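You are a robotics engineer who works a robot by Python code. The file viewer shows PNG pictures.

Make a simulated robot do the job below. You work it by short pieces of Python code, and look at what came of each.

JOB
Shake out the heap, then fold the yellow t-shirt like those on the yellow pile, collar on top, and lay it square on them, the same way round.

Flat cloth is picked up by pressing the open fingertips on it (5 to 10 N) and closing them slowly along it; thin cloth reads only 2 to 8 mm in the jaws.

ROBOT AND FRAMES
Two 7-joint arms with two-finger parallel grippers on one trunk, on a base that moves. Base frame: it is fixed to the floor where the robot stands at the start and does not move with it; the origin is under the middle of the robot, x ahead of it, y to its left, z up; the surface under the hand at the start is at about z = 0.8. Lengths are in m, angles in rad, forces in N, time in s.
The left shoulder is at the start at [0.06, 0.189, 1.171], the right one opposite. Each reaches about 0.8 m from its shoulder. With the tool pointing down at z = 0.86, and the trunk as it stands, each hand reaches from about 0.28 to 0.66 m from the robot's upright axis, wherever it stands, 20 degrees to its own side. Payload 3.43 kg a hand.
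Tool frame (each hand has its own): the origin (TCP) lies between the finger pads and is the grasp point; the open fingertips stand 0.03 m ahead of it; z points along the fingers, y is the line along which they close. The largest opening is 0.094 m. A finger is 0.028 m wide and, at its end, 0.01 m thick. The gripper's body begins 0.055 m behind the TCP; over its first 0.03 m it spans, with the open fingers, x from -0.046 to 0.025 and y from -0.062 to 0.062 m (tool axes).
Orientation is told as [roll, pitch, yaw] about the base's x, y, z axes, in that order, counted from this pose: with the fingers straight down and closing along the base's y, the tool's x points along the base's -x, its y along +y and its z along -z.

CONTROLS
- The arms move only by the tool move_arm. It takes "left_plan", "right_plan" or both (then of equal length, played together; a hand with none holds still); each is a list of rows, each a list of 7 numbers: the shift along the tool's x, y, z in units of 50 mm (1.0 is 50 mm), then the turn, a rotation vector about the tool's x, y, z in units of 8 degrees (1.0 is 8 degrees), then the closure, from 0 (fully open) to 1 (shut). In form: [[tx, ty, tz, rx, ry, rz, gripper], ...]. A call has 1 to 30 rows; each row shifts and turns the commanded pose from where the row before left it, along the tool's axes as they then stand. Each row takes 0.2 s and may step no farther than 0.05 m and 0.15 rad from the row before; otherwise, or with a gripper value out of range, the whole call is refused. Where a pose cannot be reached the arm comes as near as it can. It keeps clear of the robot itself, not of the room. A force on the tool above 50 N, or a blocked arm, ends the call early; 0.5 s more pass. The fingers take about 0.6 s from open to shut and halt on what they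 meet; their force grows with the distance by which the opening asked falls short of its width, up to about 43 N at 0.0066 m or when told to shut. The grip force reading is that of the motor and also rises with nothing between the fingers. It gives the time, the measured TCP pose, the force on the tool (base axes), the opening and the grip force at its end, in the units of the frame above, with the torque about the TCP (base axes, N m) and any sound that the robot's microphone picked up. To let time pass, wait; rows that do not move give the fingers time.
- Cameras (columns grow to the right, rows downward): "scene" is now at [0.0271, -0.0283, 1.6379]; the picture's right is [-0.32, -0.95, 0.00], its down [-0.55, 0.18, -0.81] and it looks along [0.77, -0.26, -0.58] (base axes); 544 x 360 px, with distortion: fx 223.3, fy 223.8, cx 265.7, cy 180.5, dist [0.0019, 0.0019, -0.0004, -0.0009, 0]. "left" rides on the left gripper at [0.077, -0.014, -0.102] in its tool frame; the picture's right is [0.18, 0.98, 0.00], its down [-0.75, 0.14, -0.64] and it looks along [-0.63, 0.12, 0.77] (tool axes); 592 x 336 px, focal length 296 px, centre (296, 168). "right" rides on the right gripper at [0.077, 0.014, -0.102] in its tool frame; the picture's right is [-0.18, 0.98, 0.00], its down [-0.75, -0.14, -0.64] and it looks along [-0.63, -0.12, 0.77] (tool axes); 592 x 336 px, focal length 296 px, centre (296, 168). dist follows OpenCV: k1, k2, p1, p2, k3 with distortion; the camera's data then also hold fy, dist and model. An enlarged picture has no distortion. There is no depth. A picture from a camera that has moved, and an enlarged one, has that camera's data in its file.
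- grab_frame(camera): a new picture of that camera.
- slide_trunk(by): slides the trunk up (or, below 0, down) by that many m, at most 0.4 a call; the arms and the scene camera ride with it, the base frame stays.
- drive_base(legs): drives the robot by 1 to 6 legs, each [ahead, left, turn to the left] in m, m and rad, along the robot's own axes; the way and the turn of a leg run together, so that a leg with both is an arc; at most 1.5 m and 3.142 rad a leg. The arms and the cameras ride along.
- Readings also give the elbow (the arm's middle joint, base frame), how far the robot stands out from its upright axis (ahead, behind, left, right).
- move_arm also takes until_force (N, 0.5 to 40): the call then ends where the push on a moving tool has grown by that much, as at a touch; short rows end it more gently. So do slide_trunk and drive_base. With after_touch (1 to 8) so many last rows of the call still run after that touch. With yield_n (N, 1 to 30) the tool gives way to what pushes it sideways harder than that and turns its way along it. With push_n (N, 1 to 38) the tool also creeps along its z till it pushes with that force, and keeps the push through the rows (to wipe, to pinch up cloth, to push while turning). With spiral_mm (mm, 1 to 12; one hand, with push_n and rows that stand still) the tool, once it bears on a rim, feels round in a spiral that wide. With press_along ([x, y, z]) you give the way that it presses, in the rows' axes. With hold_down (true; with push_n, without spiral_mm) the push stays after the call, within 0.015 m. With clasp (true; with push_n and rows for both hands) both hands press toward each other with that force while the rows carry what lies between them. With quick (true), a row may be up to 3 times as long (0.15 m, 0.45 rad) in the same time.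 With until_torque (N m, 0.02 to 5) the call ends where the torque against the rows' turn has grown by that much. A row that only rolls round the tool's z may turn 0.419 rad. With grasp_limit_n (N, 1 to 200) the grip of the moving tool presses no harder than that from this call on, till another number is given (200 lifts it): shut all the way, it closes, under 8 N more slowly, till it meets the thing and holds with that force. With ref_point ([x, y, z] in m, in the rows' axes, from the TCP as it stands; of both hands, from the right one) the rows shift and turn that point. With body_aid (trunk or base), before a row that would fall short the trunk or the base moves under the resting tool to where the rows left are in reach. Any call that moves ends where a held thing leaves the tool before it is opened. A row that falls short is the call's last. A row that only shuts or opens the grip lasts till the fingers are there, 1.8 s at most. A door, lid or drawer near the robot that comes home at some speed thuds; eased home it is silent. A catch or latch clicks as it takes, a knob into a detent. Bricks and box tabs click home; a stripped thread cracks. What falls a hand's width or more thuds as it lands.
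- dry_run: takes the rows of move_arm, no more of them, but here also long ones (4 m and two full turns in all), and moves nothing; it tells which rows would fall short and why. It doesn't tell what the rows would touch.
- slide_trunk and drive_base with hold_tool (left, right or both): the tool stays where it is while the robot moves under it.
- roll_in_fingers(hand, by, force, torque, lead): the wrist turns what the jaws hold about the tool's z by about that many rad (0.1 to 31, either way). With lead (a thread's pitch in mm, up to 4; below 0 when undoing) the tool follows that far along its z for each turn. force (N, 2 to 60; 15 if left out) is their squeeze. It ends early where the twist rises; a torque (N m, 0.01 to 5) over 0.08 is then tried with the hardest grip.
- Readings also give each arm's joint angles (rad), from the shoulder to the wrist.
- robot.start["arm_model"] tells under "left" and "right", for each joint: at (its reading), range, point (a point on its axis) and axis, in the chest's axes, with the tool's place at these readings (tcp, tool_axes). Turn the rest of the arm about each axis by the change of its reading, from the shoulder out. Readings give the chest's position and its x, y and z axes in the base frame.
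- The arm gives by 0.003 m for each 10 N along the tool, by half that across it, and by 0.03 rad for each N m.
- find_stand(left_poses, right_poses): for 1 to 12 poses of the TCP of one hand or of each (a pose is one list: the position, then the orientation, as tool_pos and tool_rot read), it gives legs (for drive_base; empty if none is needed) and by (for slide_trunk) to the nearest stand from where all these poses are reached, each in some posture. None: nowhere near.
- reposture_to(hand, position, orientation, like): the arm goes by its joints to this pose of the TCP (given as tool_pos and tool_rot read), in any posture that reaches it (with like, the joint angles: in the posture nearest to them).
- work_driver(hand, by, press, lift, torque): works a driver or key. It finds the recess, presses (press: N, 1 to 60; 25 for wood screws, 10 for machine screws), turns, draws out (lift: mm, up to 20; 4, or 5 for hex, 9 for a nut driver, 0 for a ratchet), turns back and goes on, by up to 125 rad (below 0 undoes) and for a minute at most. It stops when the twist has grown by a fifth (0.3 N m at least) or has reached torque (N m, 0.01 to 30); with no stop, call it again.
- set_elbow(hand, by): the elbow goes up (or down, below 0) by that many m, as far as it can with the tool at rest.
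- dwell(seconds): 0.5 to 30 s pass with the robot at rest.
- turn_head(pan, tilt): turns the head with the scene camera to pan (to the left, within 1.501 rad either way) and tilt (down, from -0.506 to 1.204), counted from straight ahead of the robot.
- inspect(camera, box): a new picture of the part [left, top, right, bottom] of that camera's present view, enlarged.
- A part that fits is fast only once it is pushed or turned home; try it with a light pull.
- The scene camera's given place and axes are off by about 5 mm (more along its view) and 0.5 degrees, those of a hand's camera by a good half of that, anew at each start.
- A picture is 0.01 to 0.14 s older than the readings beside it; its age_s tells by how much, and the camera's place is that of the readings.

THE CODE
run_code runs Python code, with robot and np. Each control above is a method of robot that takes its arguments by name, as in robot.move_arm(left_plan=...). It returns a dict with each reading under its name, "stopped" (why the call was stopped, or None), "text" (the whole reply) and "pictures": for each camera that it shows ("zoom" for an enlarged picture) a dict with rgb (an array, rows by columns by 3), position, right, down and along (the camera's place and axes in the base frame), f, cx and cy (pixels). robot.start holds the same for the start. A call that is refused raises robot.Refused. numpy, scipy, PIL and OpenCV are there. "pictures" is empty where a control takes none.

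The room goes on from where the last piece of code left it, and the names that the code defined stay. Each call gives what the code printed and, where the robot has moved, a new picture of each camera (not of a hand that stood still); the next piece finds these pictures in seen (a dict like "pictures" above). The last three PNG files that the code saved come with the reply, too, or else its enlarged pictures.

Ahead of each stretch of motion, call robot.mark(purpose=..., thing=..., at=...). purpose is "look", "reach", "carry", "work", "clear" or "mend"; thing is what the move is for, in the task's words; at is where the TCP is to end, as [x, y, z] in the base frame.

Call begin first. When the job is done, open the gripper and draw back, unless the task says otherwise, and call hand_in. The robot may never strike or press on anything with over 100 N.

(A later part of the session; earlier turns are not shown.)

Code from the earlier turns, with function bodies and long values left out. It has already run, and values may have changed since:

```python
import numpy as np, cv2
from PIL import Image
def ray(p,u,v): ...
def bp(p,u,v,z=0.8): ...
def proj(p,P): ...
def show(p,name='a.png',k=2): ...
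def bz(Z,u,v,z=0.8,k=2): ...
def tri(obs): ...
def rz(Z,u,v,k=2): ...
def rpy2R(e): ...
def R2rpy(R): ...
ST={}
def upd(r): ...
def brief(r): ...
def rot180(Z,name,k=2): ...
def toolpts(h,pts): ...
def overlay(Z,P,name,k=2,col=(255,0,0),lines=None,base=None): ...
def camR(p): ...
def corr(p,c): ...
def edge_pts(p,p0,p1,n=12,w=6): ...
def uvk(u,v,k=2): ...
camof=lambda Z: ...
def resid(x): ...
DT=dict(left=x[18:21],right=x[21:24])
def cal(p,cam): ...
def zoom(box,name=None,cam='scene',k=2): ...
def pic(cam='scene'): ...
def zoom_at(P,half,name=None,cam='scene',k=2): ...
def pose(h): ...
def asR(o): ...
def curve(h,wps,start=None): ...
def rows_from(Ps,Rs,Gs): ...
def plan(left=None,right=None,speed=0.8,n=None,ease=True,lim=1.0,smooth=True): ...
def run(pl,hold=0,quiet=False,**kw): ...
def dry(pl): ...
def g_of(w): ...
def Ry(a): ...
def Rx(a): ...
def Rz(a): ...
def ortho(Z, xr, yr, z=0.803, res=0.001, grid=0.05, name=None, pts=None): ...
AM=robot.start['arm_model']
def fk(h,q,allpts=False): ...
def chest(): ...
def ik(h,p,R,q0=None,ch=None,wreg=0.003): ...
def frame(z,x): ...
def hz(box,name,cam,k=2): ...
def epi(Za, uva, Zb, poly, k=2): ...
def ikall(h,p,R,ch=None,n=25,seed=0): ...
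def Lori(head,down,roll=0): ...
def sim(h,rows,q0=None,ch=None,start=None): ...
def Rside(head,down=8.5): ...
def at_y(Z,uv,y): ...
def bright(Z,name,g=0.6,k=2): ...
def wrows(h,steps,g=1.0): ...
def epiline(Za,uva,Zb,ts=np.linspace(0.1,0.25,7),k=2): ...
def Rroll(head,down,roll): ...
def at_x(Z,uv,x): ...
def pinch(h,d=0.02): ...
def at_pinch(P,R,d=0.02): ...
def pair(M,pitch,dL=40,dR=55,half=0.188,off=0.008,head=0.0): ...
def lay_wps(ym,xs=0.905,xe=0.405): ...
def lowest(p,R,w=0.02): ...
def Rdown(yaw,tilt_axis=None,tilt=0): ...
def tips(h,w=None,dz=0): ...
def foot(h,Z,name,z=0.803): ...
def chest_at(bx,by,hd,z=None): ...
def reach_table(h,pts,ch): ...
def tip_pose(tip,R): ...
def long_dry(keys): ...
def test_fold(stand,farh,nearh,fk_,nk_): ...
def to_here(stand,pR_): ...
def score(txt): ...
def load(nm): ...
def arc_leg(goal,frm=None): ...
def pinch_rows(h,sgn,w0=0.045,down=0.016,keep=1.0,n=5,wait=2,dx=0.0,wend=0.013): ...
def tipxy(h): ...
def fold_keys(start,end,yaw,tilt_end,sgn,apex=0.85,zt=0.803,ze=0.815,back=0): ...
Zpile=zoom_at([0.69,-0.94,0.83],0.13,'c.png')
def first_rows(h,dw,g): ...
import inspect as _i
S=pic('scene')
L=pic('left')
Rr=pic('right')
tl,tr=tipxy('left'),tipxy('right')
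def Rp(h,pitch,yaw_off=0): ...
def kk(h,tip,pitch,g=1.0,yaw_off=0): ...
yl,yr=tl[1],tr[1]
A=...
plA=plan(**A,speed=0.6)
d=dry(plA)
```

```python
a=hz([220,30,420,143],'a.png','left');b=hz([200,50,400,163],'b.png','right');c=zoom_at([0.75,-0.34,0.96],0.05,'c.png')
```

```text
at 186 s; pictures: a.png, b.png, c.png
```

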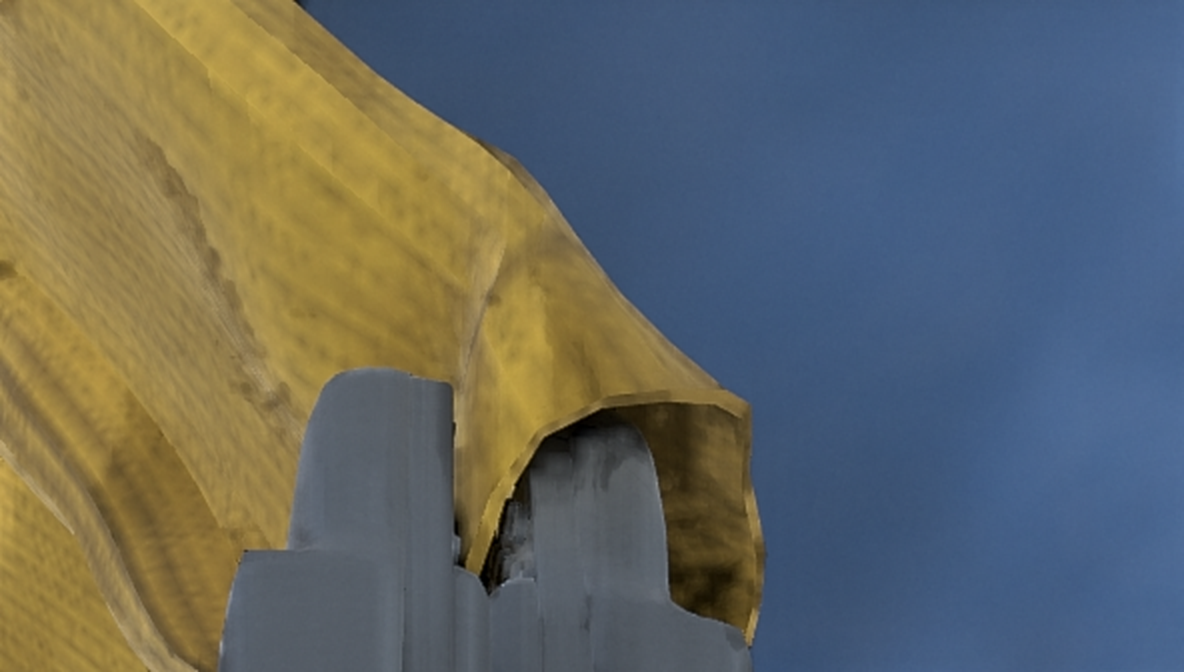

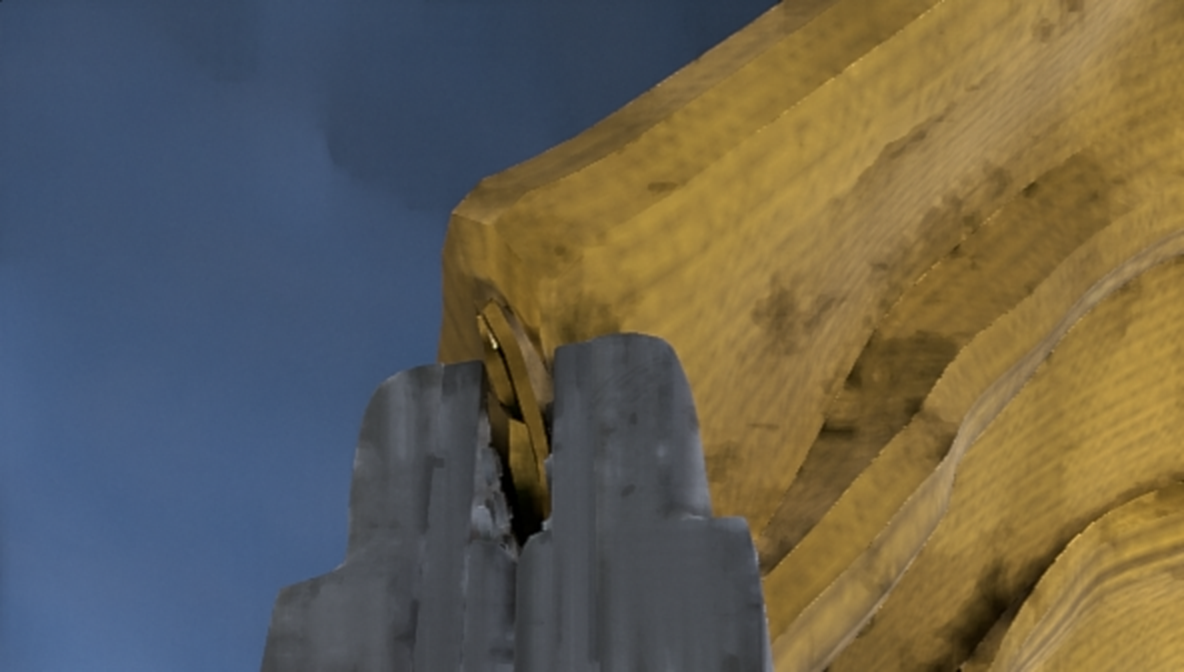

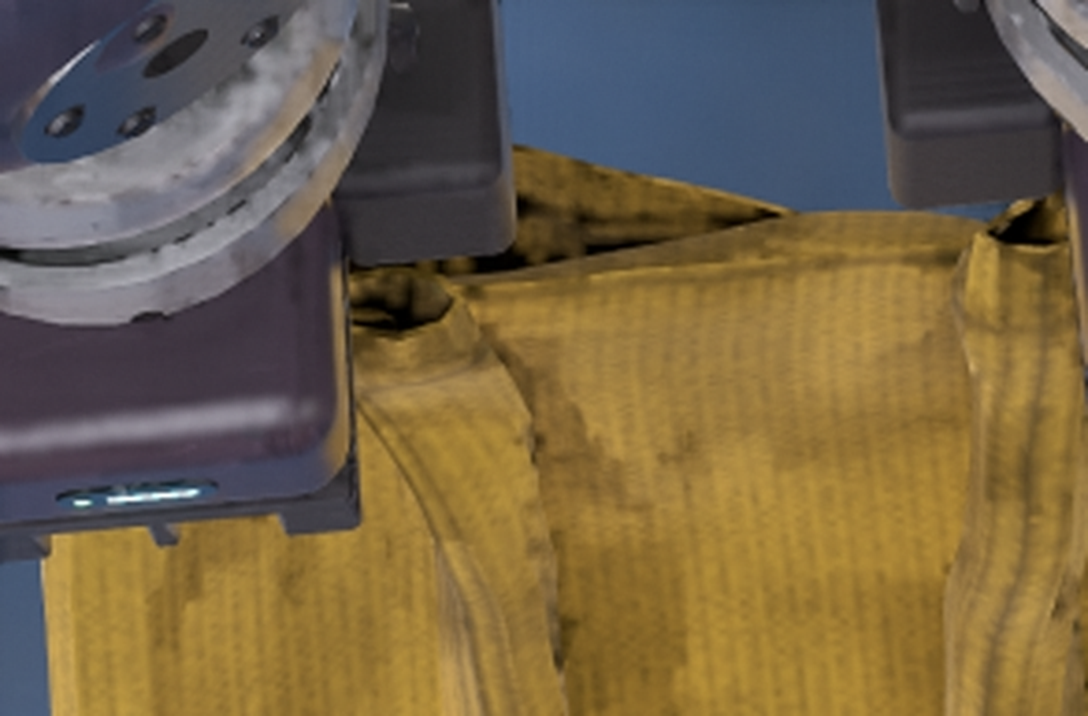

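```python
leg=arc_leg((0.077,-0.362,np.degrees(0.019)));print(leg)
r=upd(robot.drive_base(legs=[leg]));brief(r)
print(tipxy('left'),tipxy('right'))
Z=zoom_at([0.52,-0.365,0.83],0.2,'z.png')
ortho(Z,(0.3,0.75),(-0.6,-0.12),0.805,0.0005,name='o.png');
```

```text
[-0.24005856313942267, 0.004461643580094566, 0.0]
left pos [0.4947, -0.295, 0.9905] rot [0.26, -0.004, -1.572] F [0.5, -0.3, 0.1] w 0.0041 gf 42.6
right pos [0.4996, -0.4312, 0.9963] rot [-0.258, 0.009, 1.574] F [0.6, 0.2, 0.1] w 0.0045 gf 43.1
t 188.1 stopped None base [0.0705, -0.3613, 0.012] chest [0.0684, -0.3624, 1.2703]
[ 0.5024 -0.2951  0.9615] [ 0.5073 -0.4314  0.9673]
at 188 s; pictures: scene, right, left, z.png, o.png
```

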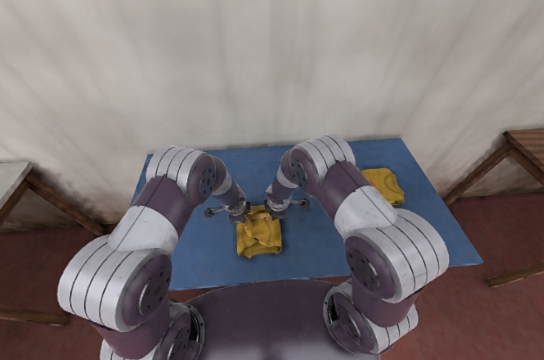

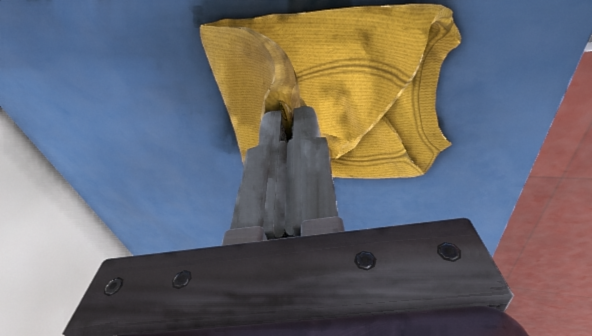

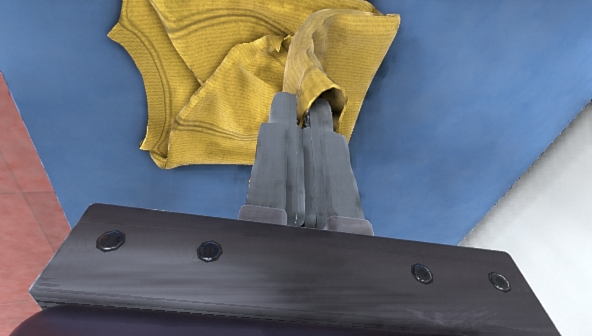

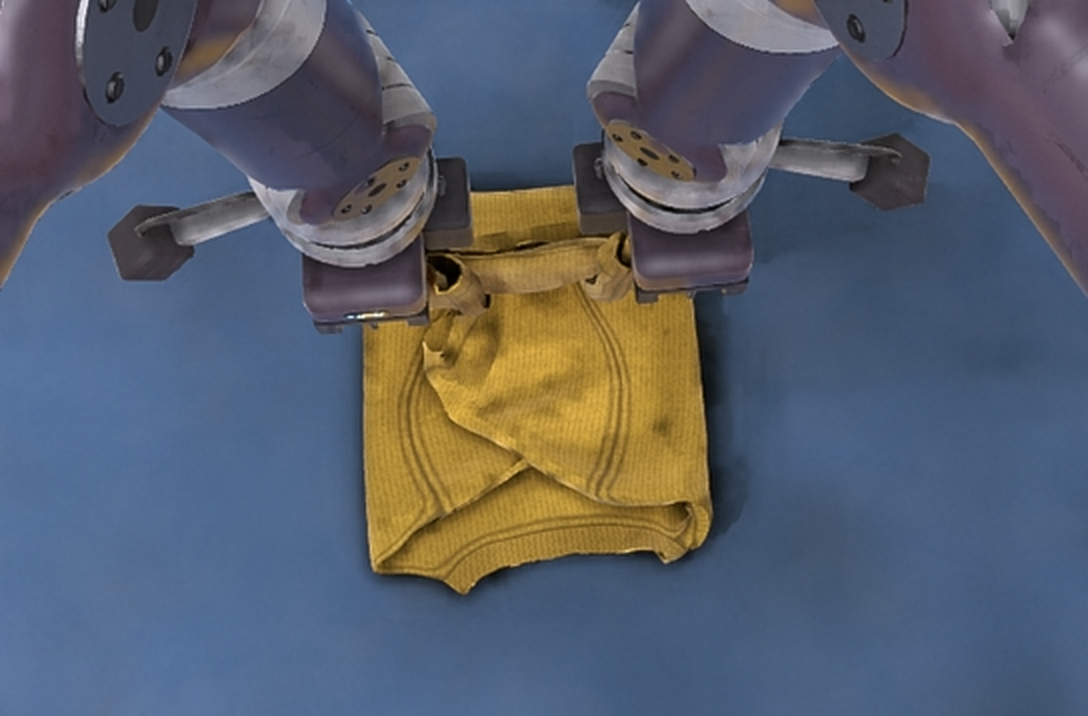

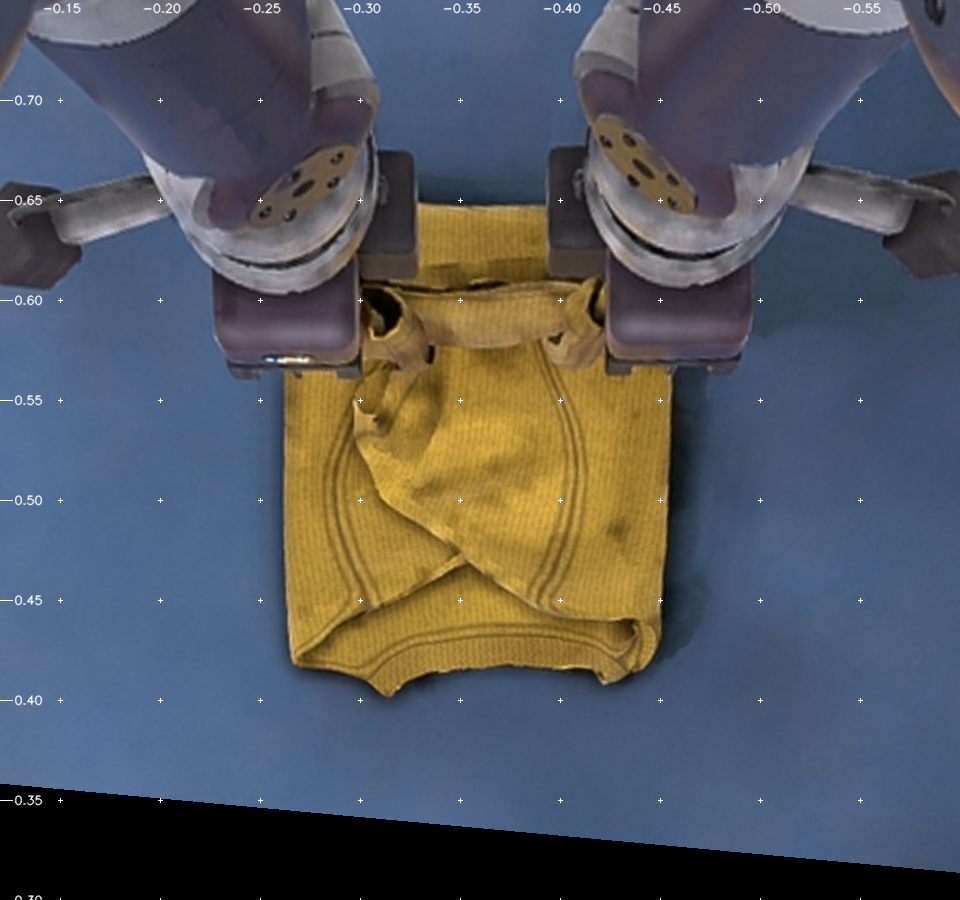

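```python
L=pic('left');Rr=pic('right')
for q,h in((L,'left'),(Rr,'right')): q['position']=q['position']+DT[h]
ol=ortho(L,(0.35,0.72),(-0.52,-0.2),0.806,0.0006);orr=ortho(Rr,(0.35,0.72),(-0.52,-0.2),0.806,0.0006)
Image.fromarray(np.hstack([ol,orr])).save('o.png')
print(DT)
```

```text
{'left': array([0.0009, 0.0003, 0.0013]), 'right': array([-0.0034, -0.0015,  0.0003])}
at 188 s; pictures: o.png
```

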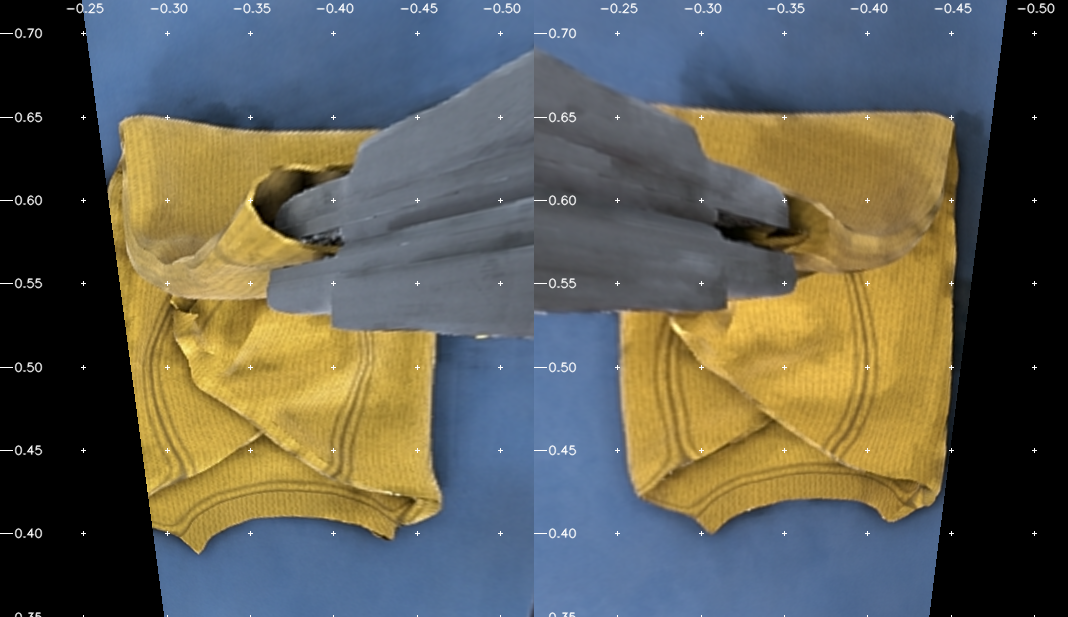

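```python
yl2,yr2=-0.2945,-0.4305
B={'left':[kk('left',[0.470,yl2,0.915],26),kk('left',[0.455,yl2,0.868],35),kk('left',[0.453,yl2,0.838],40)],
   'right':[kk('right',[0.468,yr2,0.920],26),kk('right',[0.452,yr2,0.872],35),kk('right',[0.450,yr2,0.842],40)]}
print(lowest(*B['left'][-1][:2],w=0.005))
plB=plan(**B,speed=0.55);d=dry(plB)
if 'every row' in d['text']:
    robot.mark(purpose='work',thing='yellow t-shirt: lay the hem on the shoulder line',at=B['left'][-1][0].round(3).tolist())
    r=run(plB)
    Z=zoom_at([0.52,-0.365,0.83],0.2)
    ortho(Z,(0.3,0.75),(-0.6,-0.12),0.812,0.0005,name='o.png');
```

```text
(np.float64(0.83), [-0.014, -0.0125, 0.03])
7 rows: every row is in reach
left pos [0.4346, -0.2948, 0.8611] rot [0.696, -0.003, -1.574] F [0.1, 0.7, 1.2] w 0.0039 gf 43.0
right pos [0.4314, -0.4298, 0.8638] rot [-0.698, -0.005, 1.571] F [0.3, 0.0, 0.2] w 0.0042 gf 42.4
t 191.5 stopped None base [0.0706, -0.3613, 0.012] chest [0.07, -0.3622, 1.268]
  >> ["left joints allow a turn about the tool's z of: [4.712, -1.396]", "right joints allow a turn about the tool's z of: [1.396, -4.712]"]
at 192 s; pictures: scene, right, left, o.png
```

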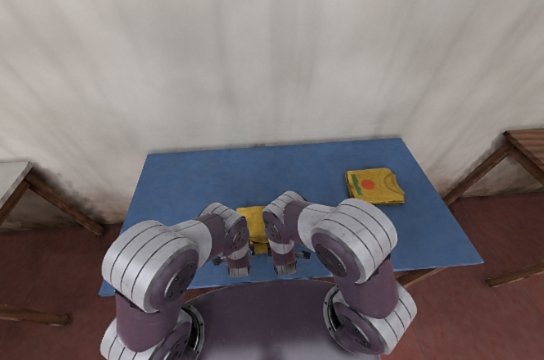

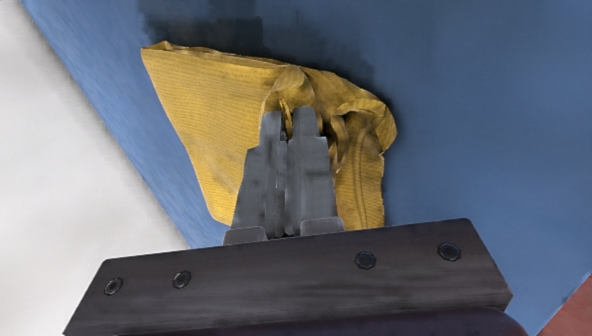

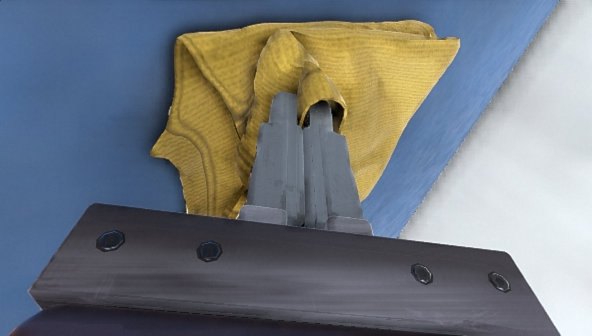

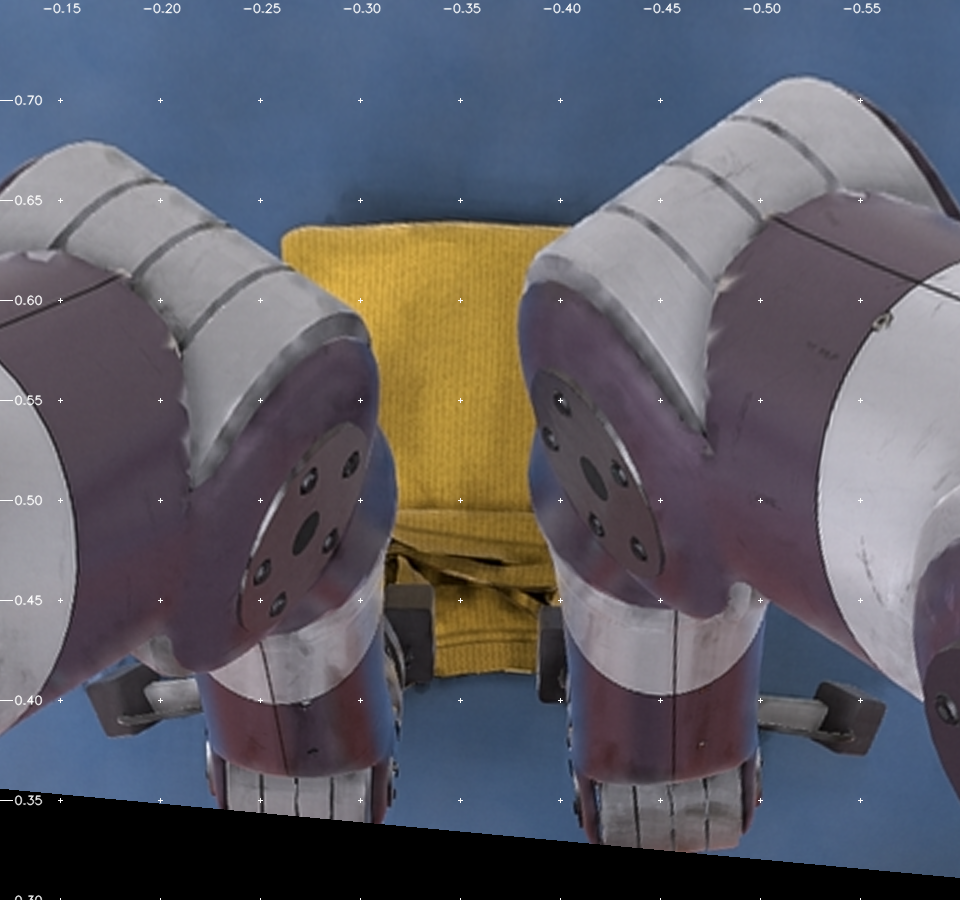

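```python
a=hz([130,0,480,200],'a.png','left');b=hz([120,20,440,200],'b.png','right');c=zoom_at([0.47,-0.36,0.82],0.06,'c.png')
```

```text
at 192 s; pictures: a.png, b.png, c.png
```

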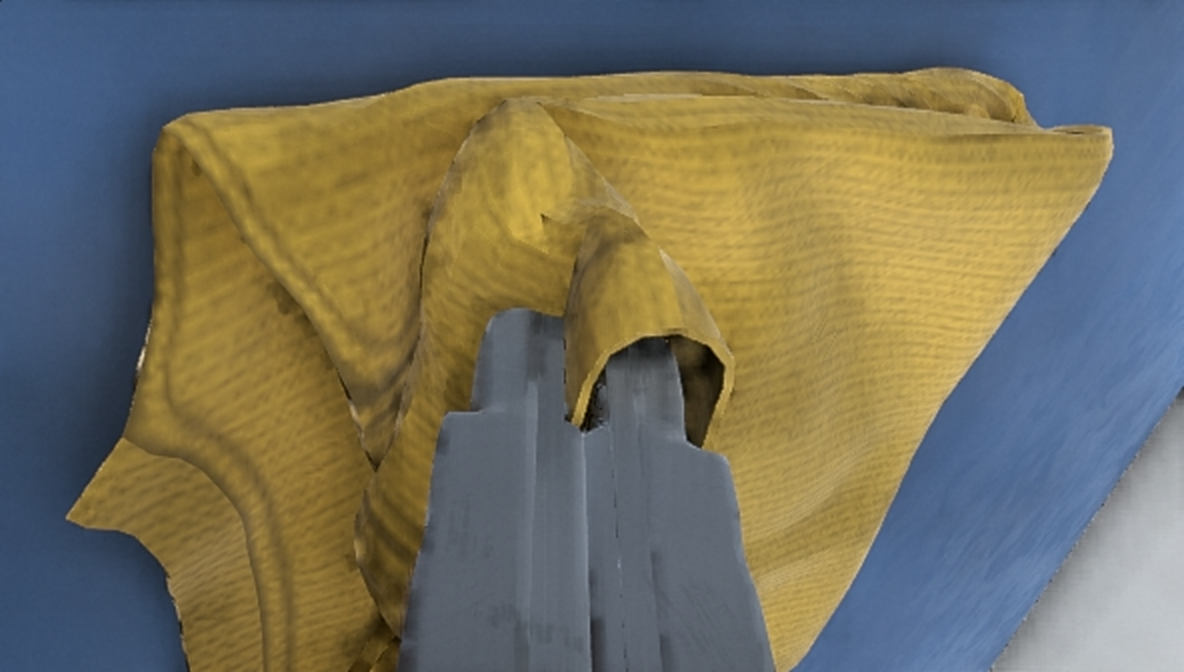

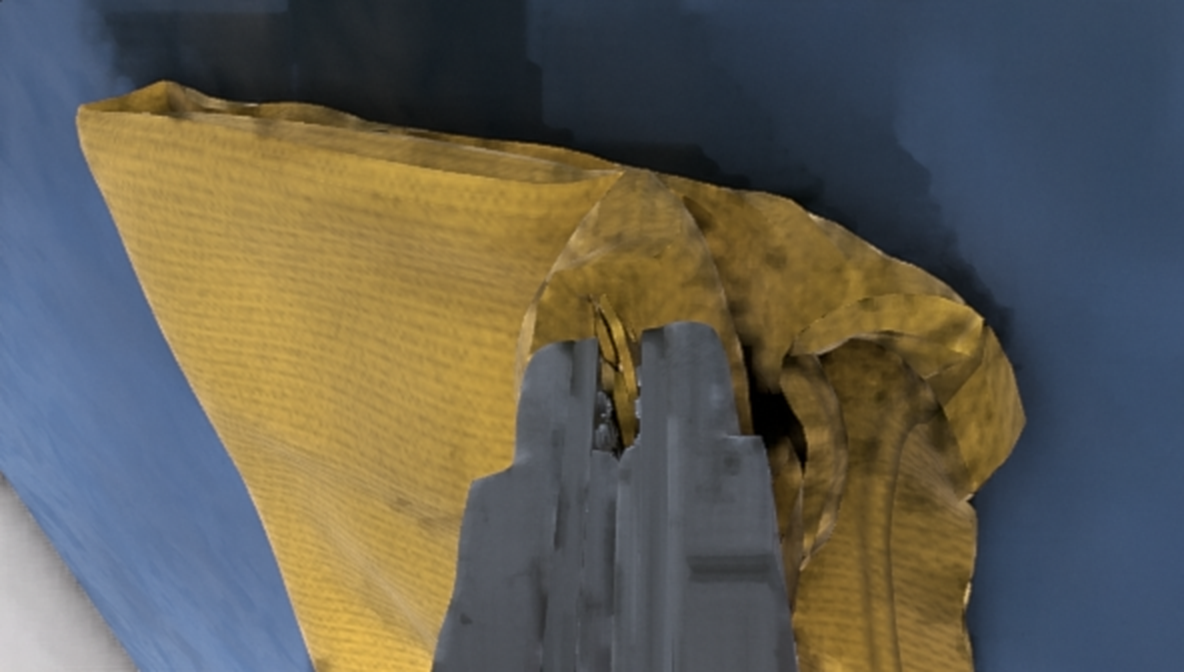

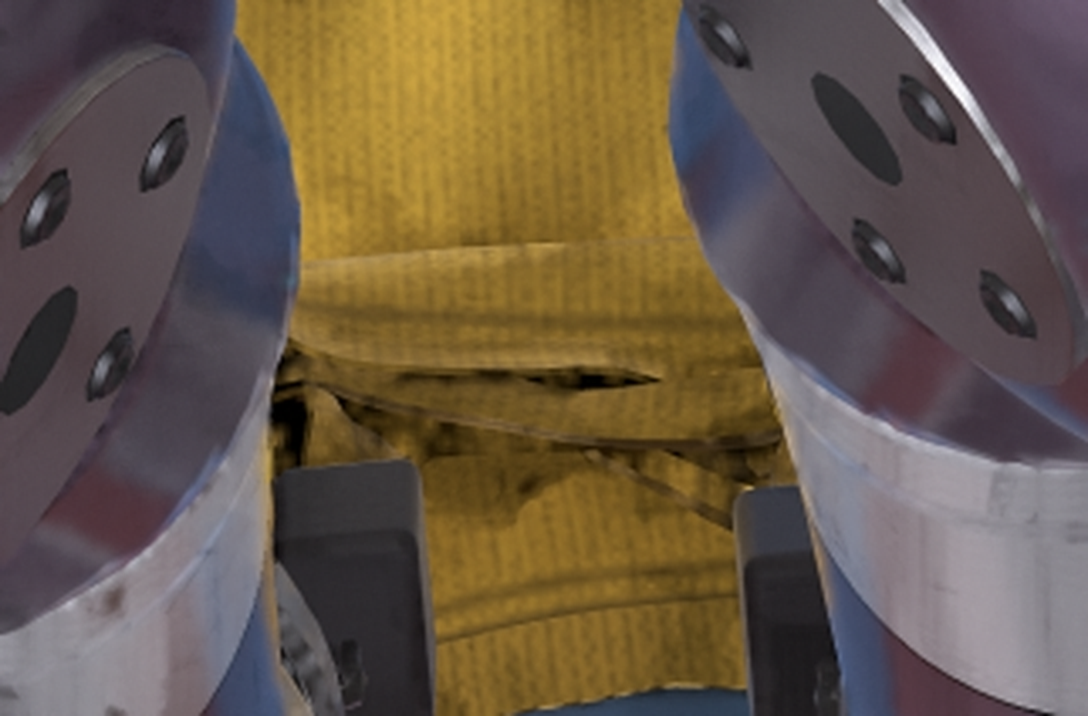

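```python
B={'left':[kk('left',[0.424,yl2,0.835],40)],'right':[kk('right',[0.423,yr2,0.839],40)]}
plB=plan(**B,n=3);d=dry(plB)
if 'every row' in d['text']:
    robot.mark(purpose='work',thing='yellow t-shirt: lay the hem on the shoulder line',at=B['left'][-1][0].round(3).tolist())
    r=run(plB)
    Z=zoom_at([0.52,-0.365,0.83],0.2)
    ortho(Z,(0.3,0.75),(-0.6,-0.12),0.812,0.0005,name='o.png')
    a=hz([130,0,500,210],'a.png','left');b=hz([100,20,440,213],'b.png','right')
```

```text
3 rows: every row is in reach
left pos [0.4049, -0.2933, 0.8578] rot [0.696, -0.002, -1.572] F [0.8, 0.4, 0.9] w 0.0039 gf 43.3
right pos [0.4042, -0.4314, 0.8624] rot [-0.695, 0.004, 1.571] F [0.4, 0.3, 0.2] w 0.0042 gf 42.9
t 193.2 stopped None base [0.0706, -0.3613, 0.012] chest [0.0695, -0.3624, 1.2668]
  >> ["left joints allow a turn about the tool's z of: [0.0, -1.222]", "right joints allow a turn about the tool's z of: [1.222, -4.712]"]
at 193 s; pictures: scene, right, left, o.png, a.png, b.png
```

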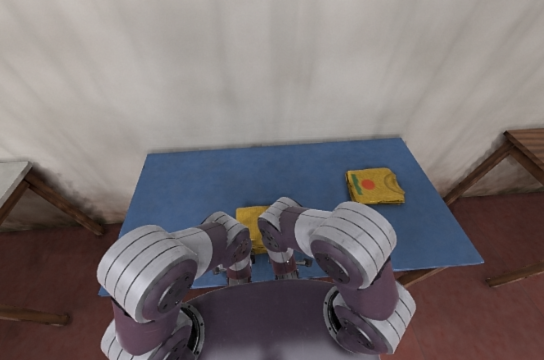

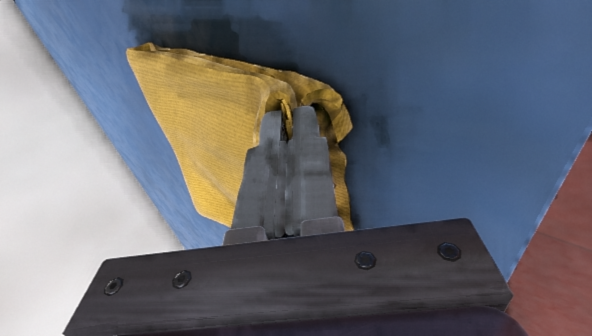

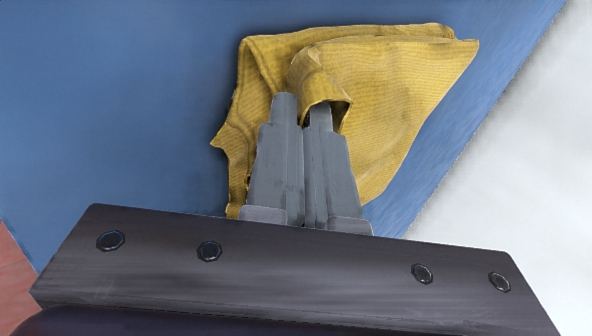

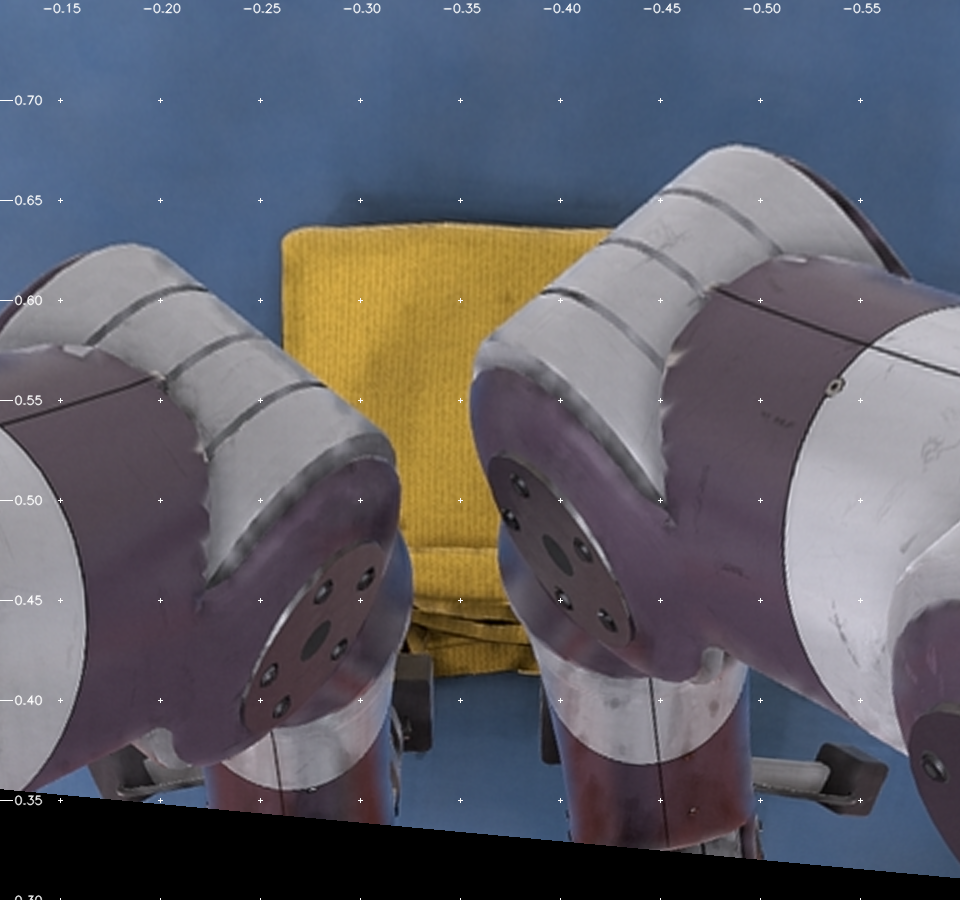

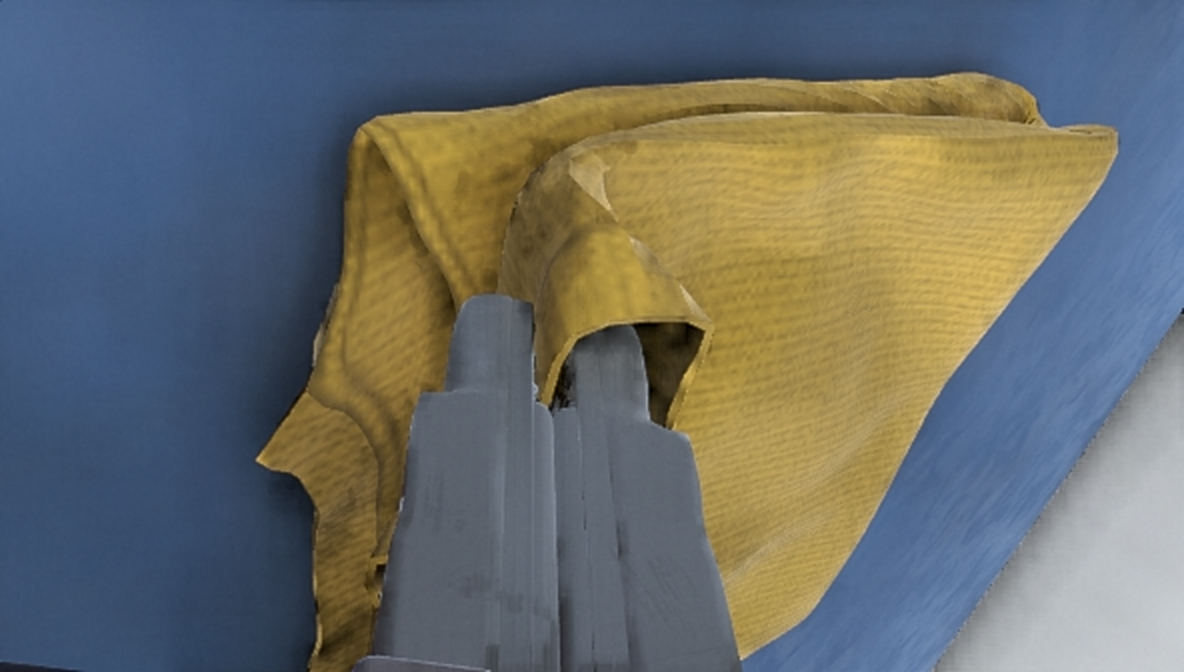

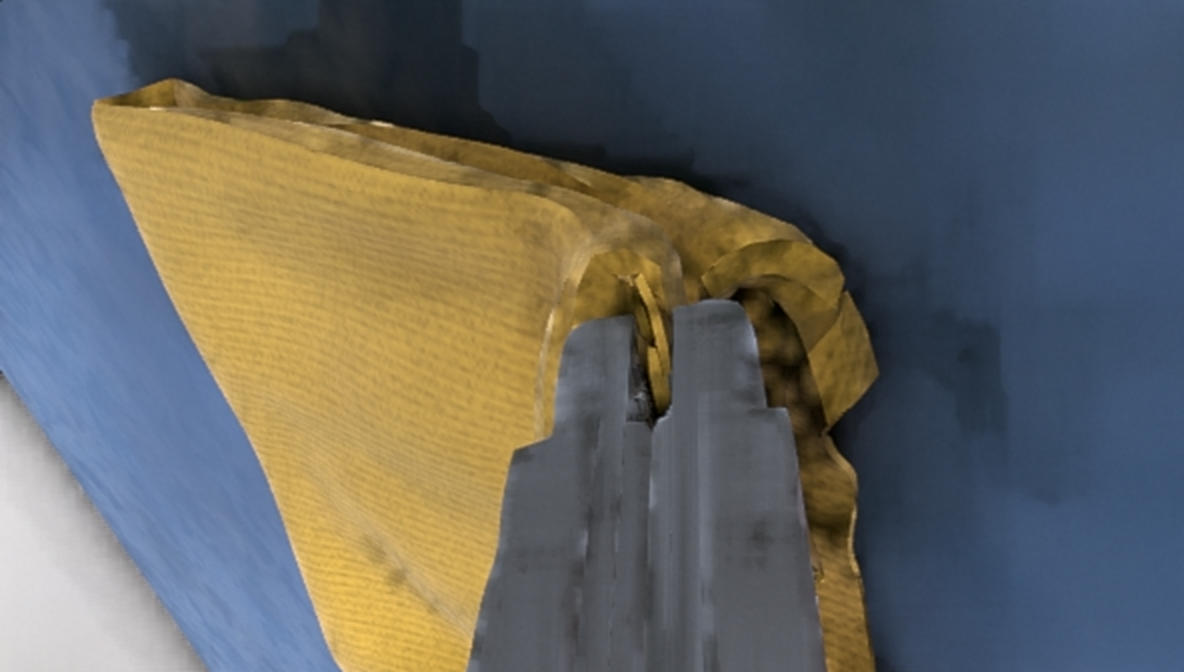

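```python
g=g_of(0.02)
def rel_rows(h,g,shift):
    p,R=pose(h);y=R[:,1];s=-1 if y[2]>0 else 1   # toward the lower finger
    return [[0,s*shift*0.3/0.05,0,0,0,0,g],[0,s*shift*0.7/0.05,0,0,0,0,g],[0,0,0,0,0,0,g]]
W={h:[kk(h,[0.400,y,0.846+dz],37,g),kk(h,[0.390,y,0.872+dz],30,g),kk(h,[0.405,y,0.905+dz],22,g_of(0.03)),kk(h,[0.45,y,0.925+dz],14,g_of(0.04))] for h,y,dz in(('left',yl2,0),('right',yr2,0.004))}
d=dry(plan(**W,speed=0.6))
print(ST['left_joint angles'],ST['right_joint angles'])
```

```text
7 rows: right hand would fall short: row 1, 2 (row 1: the arm would meet the other arm; short by 0.007 m and 0.017 rad; another posture of the arm reaches the last pose; with body_aid the robot looks for a place from which the rows are in reach)
[-0.702, 0.497, 1.674, 1.087, -2.538, 0.792, 1.677] [-0.686, 0.569, 1.518, 1.264, -2.56, 0.862, 1.742]
at 193 s; pictures: scene
```

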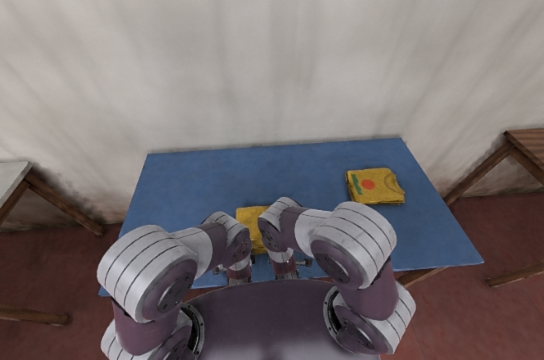

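```python
def mkW(k):
    return {h:[kk(h,[x,y+s*o,z+dz],p,gg) for x,o,z,p,gg in k] for h,y,dz,s in(('left',yl2,0,1),('right',yr2,0.004,-1))}
for k in ([(0.403,0,0.846,33,g),(0.392,0,0.872,24,g),(0.405,0,0.905,16,g_of(.03)),(0.45,0,0.925,10,g_of(.04))],
          [(0.403,0.001,0.846,31,g),(0.392,0.004,0.872,21,g),(0.405,0.004,0.905,14,g_of(.03)),(0.45,0.002,0.925,8,g_of(.04))]):
    pl=plan(**mkW(k),speed=0.6);d=dry(pl)
```

```text
8 rows: every row is in reach
8 rows: every row is in reach
at 193 s; pictures: scene
```

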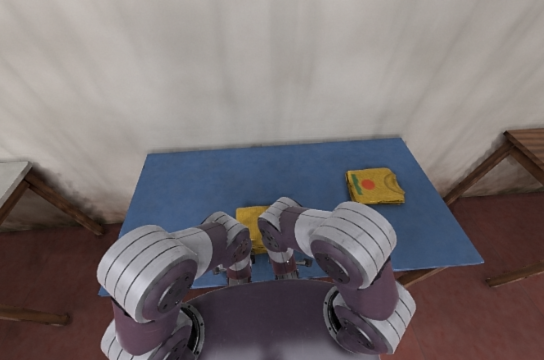

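```python
robot.mark(purpose='clear',thing='yellow t-shirt: let go of the hem',at=[0.445,-0.365,0.955])
r=run({h+'_plan':rel_rows(h,g,0.005) for h in('left','right')})
k=[(0.402,0,0.845,33,g),(0.390,0,0.870,24,g),(0.400,0,0.905,16,g_of(.03)),(0.44,0,0.925,10,g_of(.04))]
pl=plan(**mkW(k),speed=0.55);d=dry(pl)
if 'every row' in d['text']:
    r=run(pl)
    Z=zoom_at([0.52,-0.365,0.83],0.2)
    ortho(Z,(0.3,0.75),(-0.6,-0.12),0.812,0.0005,name='o.png')
```

```text
left pos [0.4017, -0.2936, 0.8545] rot [0.698, 0.007, -1.573] F [0.7, 0.4, 0.7] w 0.0199 gf 0.0
right pos [0.3999, -0.4304, 0.8594] rot [-0.695, 0.004, 1.571] F [0.4, 0.3, 0.3] w 0.0202 gf 0.1
t 194.0 stopped None base [0.0706, -0.3613, 0.012] chest [0.0693, -0.3623, 1.2668]
  >> ["left joints allow a turn about the tool's z of: [0.0, -1.222]", "right joints allow a turn about the tool's z of: [1.222, -4.712]"]
8 rows: every row is in reach
left pos [0.4338, -0.2943, 0.9538] rot [0.181, -0.002, -1.564] F [0.2, -0.2, 0.5] w 0.0407 gf 0.1
right pos [0.4344, -0.4319, 0.9582] rot [-0.176, -0.004, 1.567] F [0.3, 0.3, 0.4] w 0.04 gf 0.0
t 196.4 stopped None base [0.0705, -0.3613, 0.012] chest [0.0698, -0.3621, 1.2736]
  >> ["left joints allow a turn about the tool's z of: [4.712, -3.84]", "right joints allow a turn about the tool's z of: [3.84, -4.712]"]
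at 196 s; pictures: scene, right, left, o.png
```

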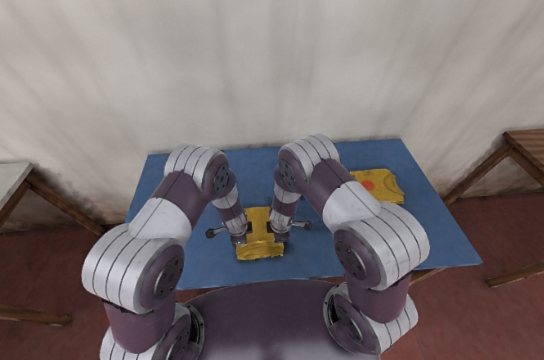

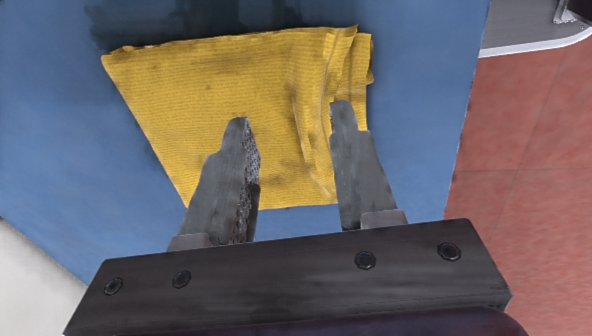

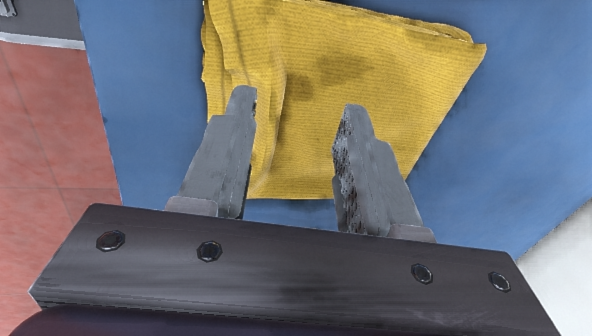

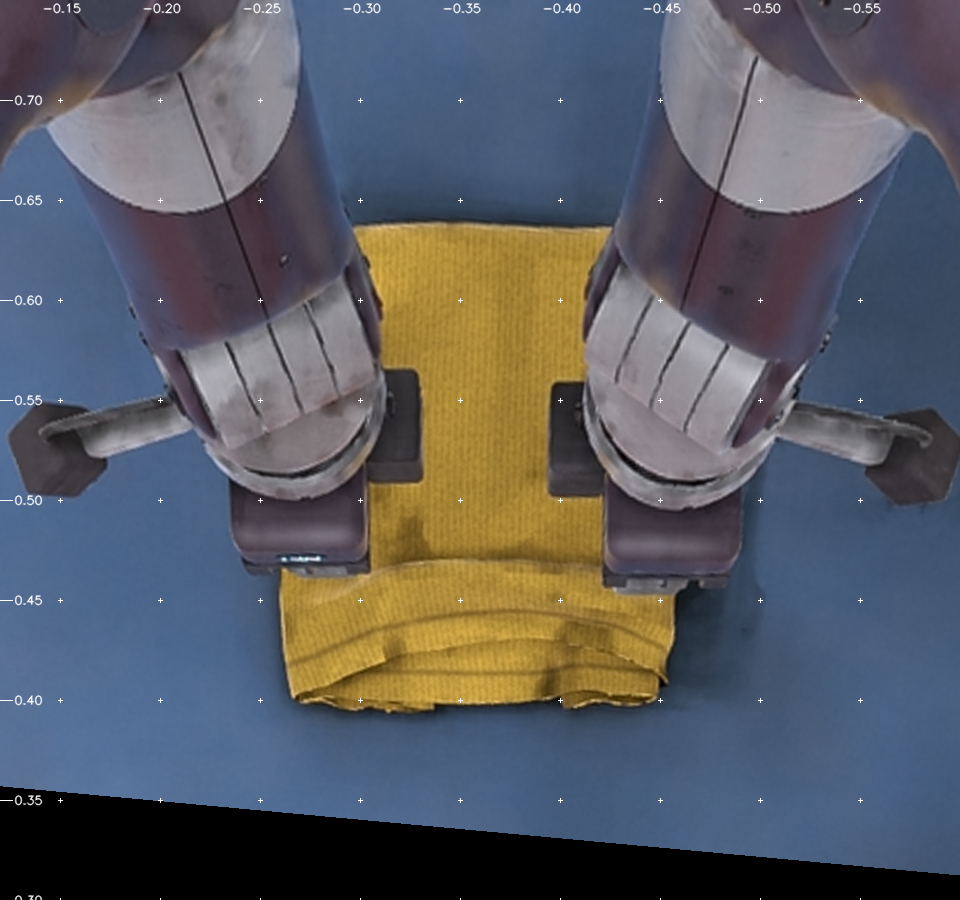

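```python
print(ST['left_joint angles'],ST['right_joint angles'])
for hh in('left','right'):
    print([ (j['range']) for j in robot.start['arm_model'][hh]['joints']] if 'joints' in robot.start['arm_model'][hh] else robot.start['arm_model'][hh].keys())
Zpl=zoom_at([0.69,-0.94,0.83],0.14,'pile.png')
```

```text
[-0.44, 0.476, 0.836, 1.73, -2.304, 0.099, 1.161] [-0.4, 0.401, 0.92, 1.702, -2.147, 0.082, 0.995]
dict_keys(['at', 'range', 'point', 'axis', 'slides', 'tcp', 'tool_axes'])
dict_keys(['at', 'range', 'point', 'axis', 'slides', 'tcp', 'tool_axes'])
at 196 s; pictures: pile.png
```

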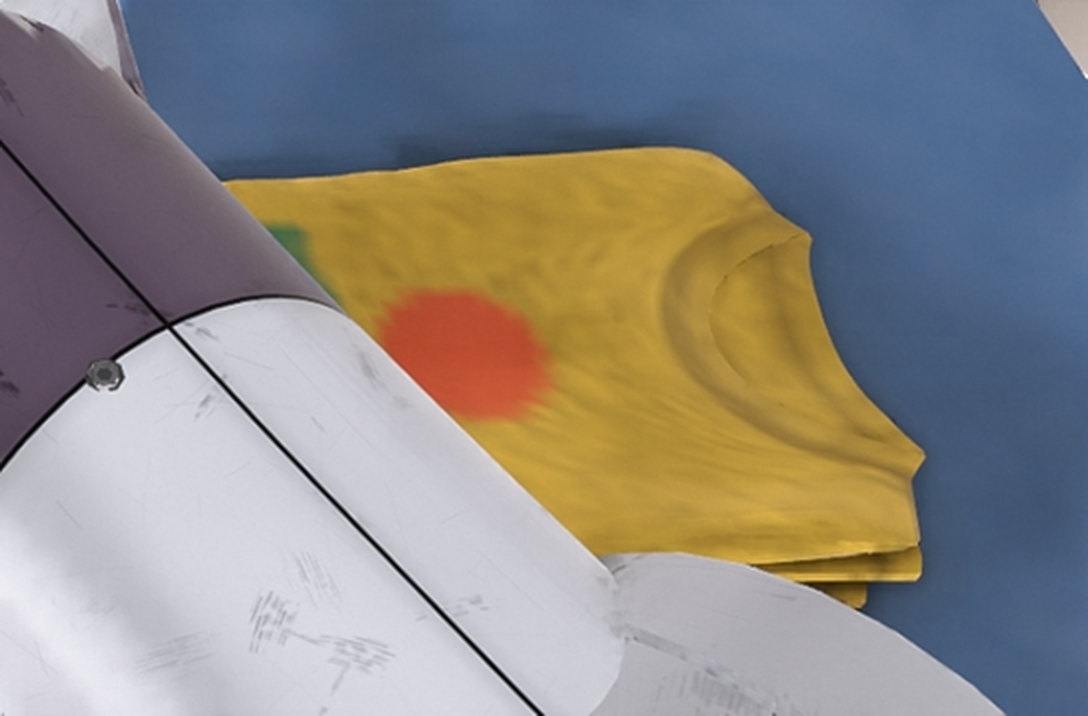

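```python
np.set_printoptions(precision=3,suppress=True,linewidth=160)
print(np.array(AM['left']['range']).T)
yL,yR=-0.295,-0.427
P1={h:[kk(h,[0.54,y,0.915+dz],2,g_of(0.05)),kk(h,[0.615,y,0.885+dz],-6,g_of(0.05)),kk(h,[0.625,y,0.85+dz],-7,g_of(0.05)),kk(h,[0.625,y,0.803+dz],-7,g_of(0.05))] for h,y,dz in(('left',yL,0),('right',yR,0.004))}
pl=plan(**P1,speed=0.7);d=dry(pl)
for h in('left','right'): print(sim(h,pl[h+'_plan']))
```

```text
[[-2.251 -0.314 -0.454  0.035 -2.862 -2.007 -3.002]
 [ 2.251  2.705  1.658  2.566  2.862  0.96   3.002]]
9 rows: left hand would fall short: row 8, 9 (row 8: joint 6 at its end (1 is at the shoulder); short by 0.01 m and 0.0 rad; the last pose is in reach with the trunk moved by -0.05 m; with body_aid the robot looks for a place from which the rows are in reach)
[[-0.41   0.641  0.587  1.813 -2.241  0.075  1.066  0.     0.001]
 [-0.365  1.061 -0.13   2.086 -1.462  0.038  0.24   0.001  0.016]
 [-0.329  1.141 -0.187  1.915 -0.104  0.213 -1.156  0.     0.003]
 [-0.297  1.238 -0.232  1.723 -0.008  0.401 -1.283  0.     0.   ]
 [-0.27   1.379 -0.276  1.461  0.02   0.62  -1.334  0.     0.   ]
 [-0.252  1.542 -0.307  1.173  0.032  0.831 -1.359  0.     0.   ]
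 [-0.245  1.69  -0.287  0.92   0.034  0.935 -1.364  0.     0.001]
 [-0.245  1.769 -0.222  0.766  0.034  0.935 -1.365  0.002  0.013]
 [-0.245  1.825 -0.215  0.694  0.034  0.935 -1.364  0.003  0.021]]
[[-0.374  0.572  0.671  1.787 -2.103  0.065  0.924  0.     0.001]
 [-0.333  1.028 -0.1    2.097 -1.513  0.036  0.292  0.001  0.013]
 [-0.301  1.111 -0.165  1.936 -0.113  0.201 -1.141  0.     0.003]
 [-0.269  1.206 -0.21   1.749 -0.01   0.385 -1.275  0.     0.   ]
 [-0.24   1.345 -0.256  1.497  0.019  0.599 -1.329  0.     0.   ]
 [-0.222  1.502 -0.29   1.226  0.033  0.801 -1.356  0.     0.   ]
 [-0.215  1.654 -0.297  1.008  0.035  0.894 -1.362  0.     0.   ]
 [-0.215  1.778 -0.292  0.848  0.034  0.925 -1.361  0.     0.   ]
 [-0.215  1.812 -0.232  0.74   0.034  0.935 -1.361  0.001  0.005]]
at 196 s; pictures: scene
```

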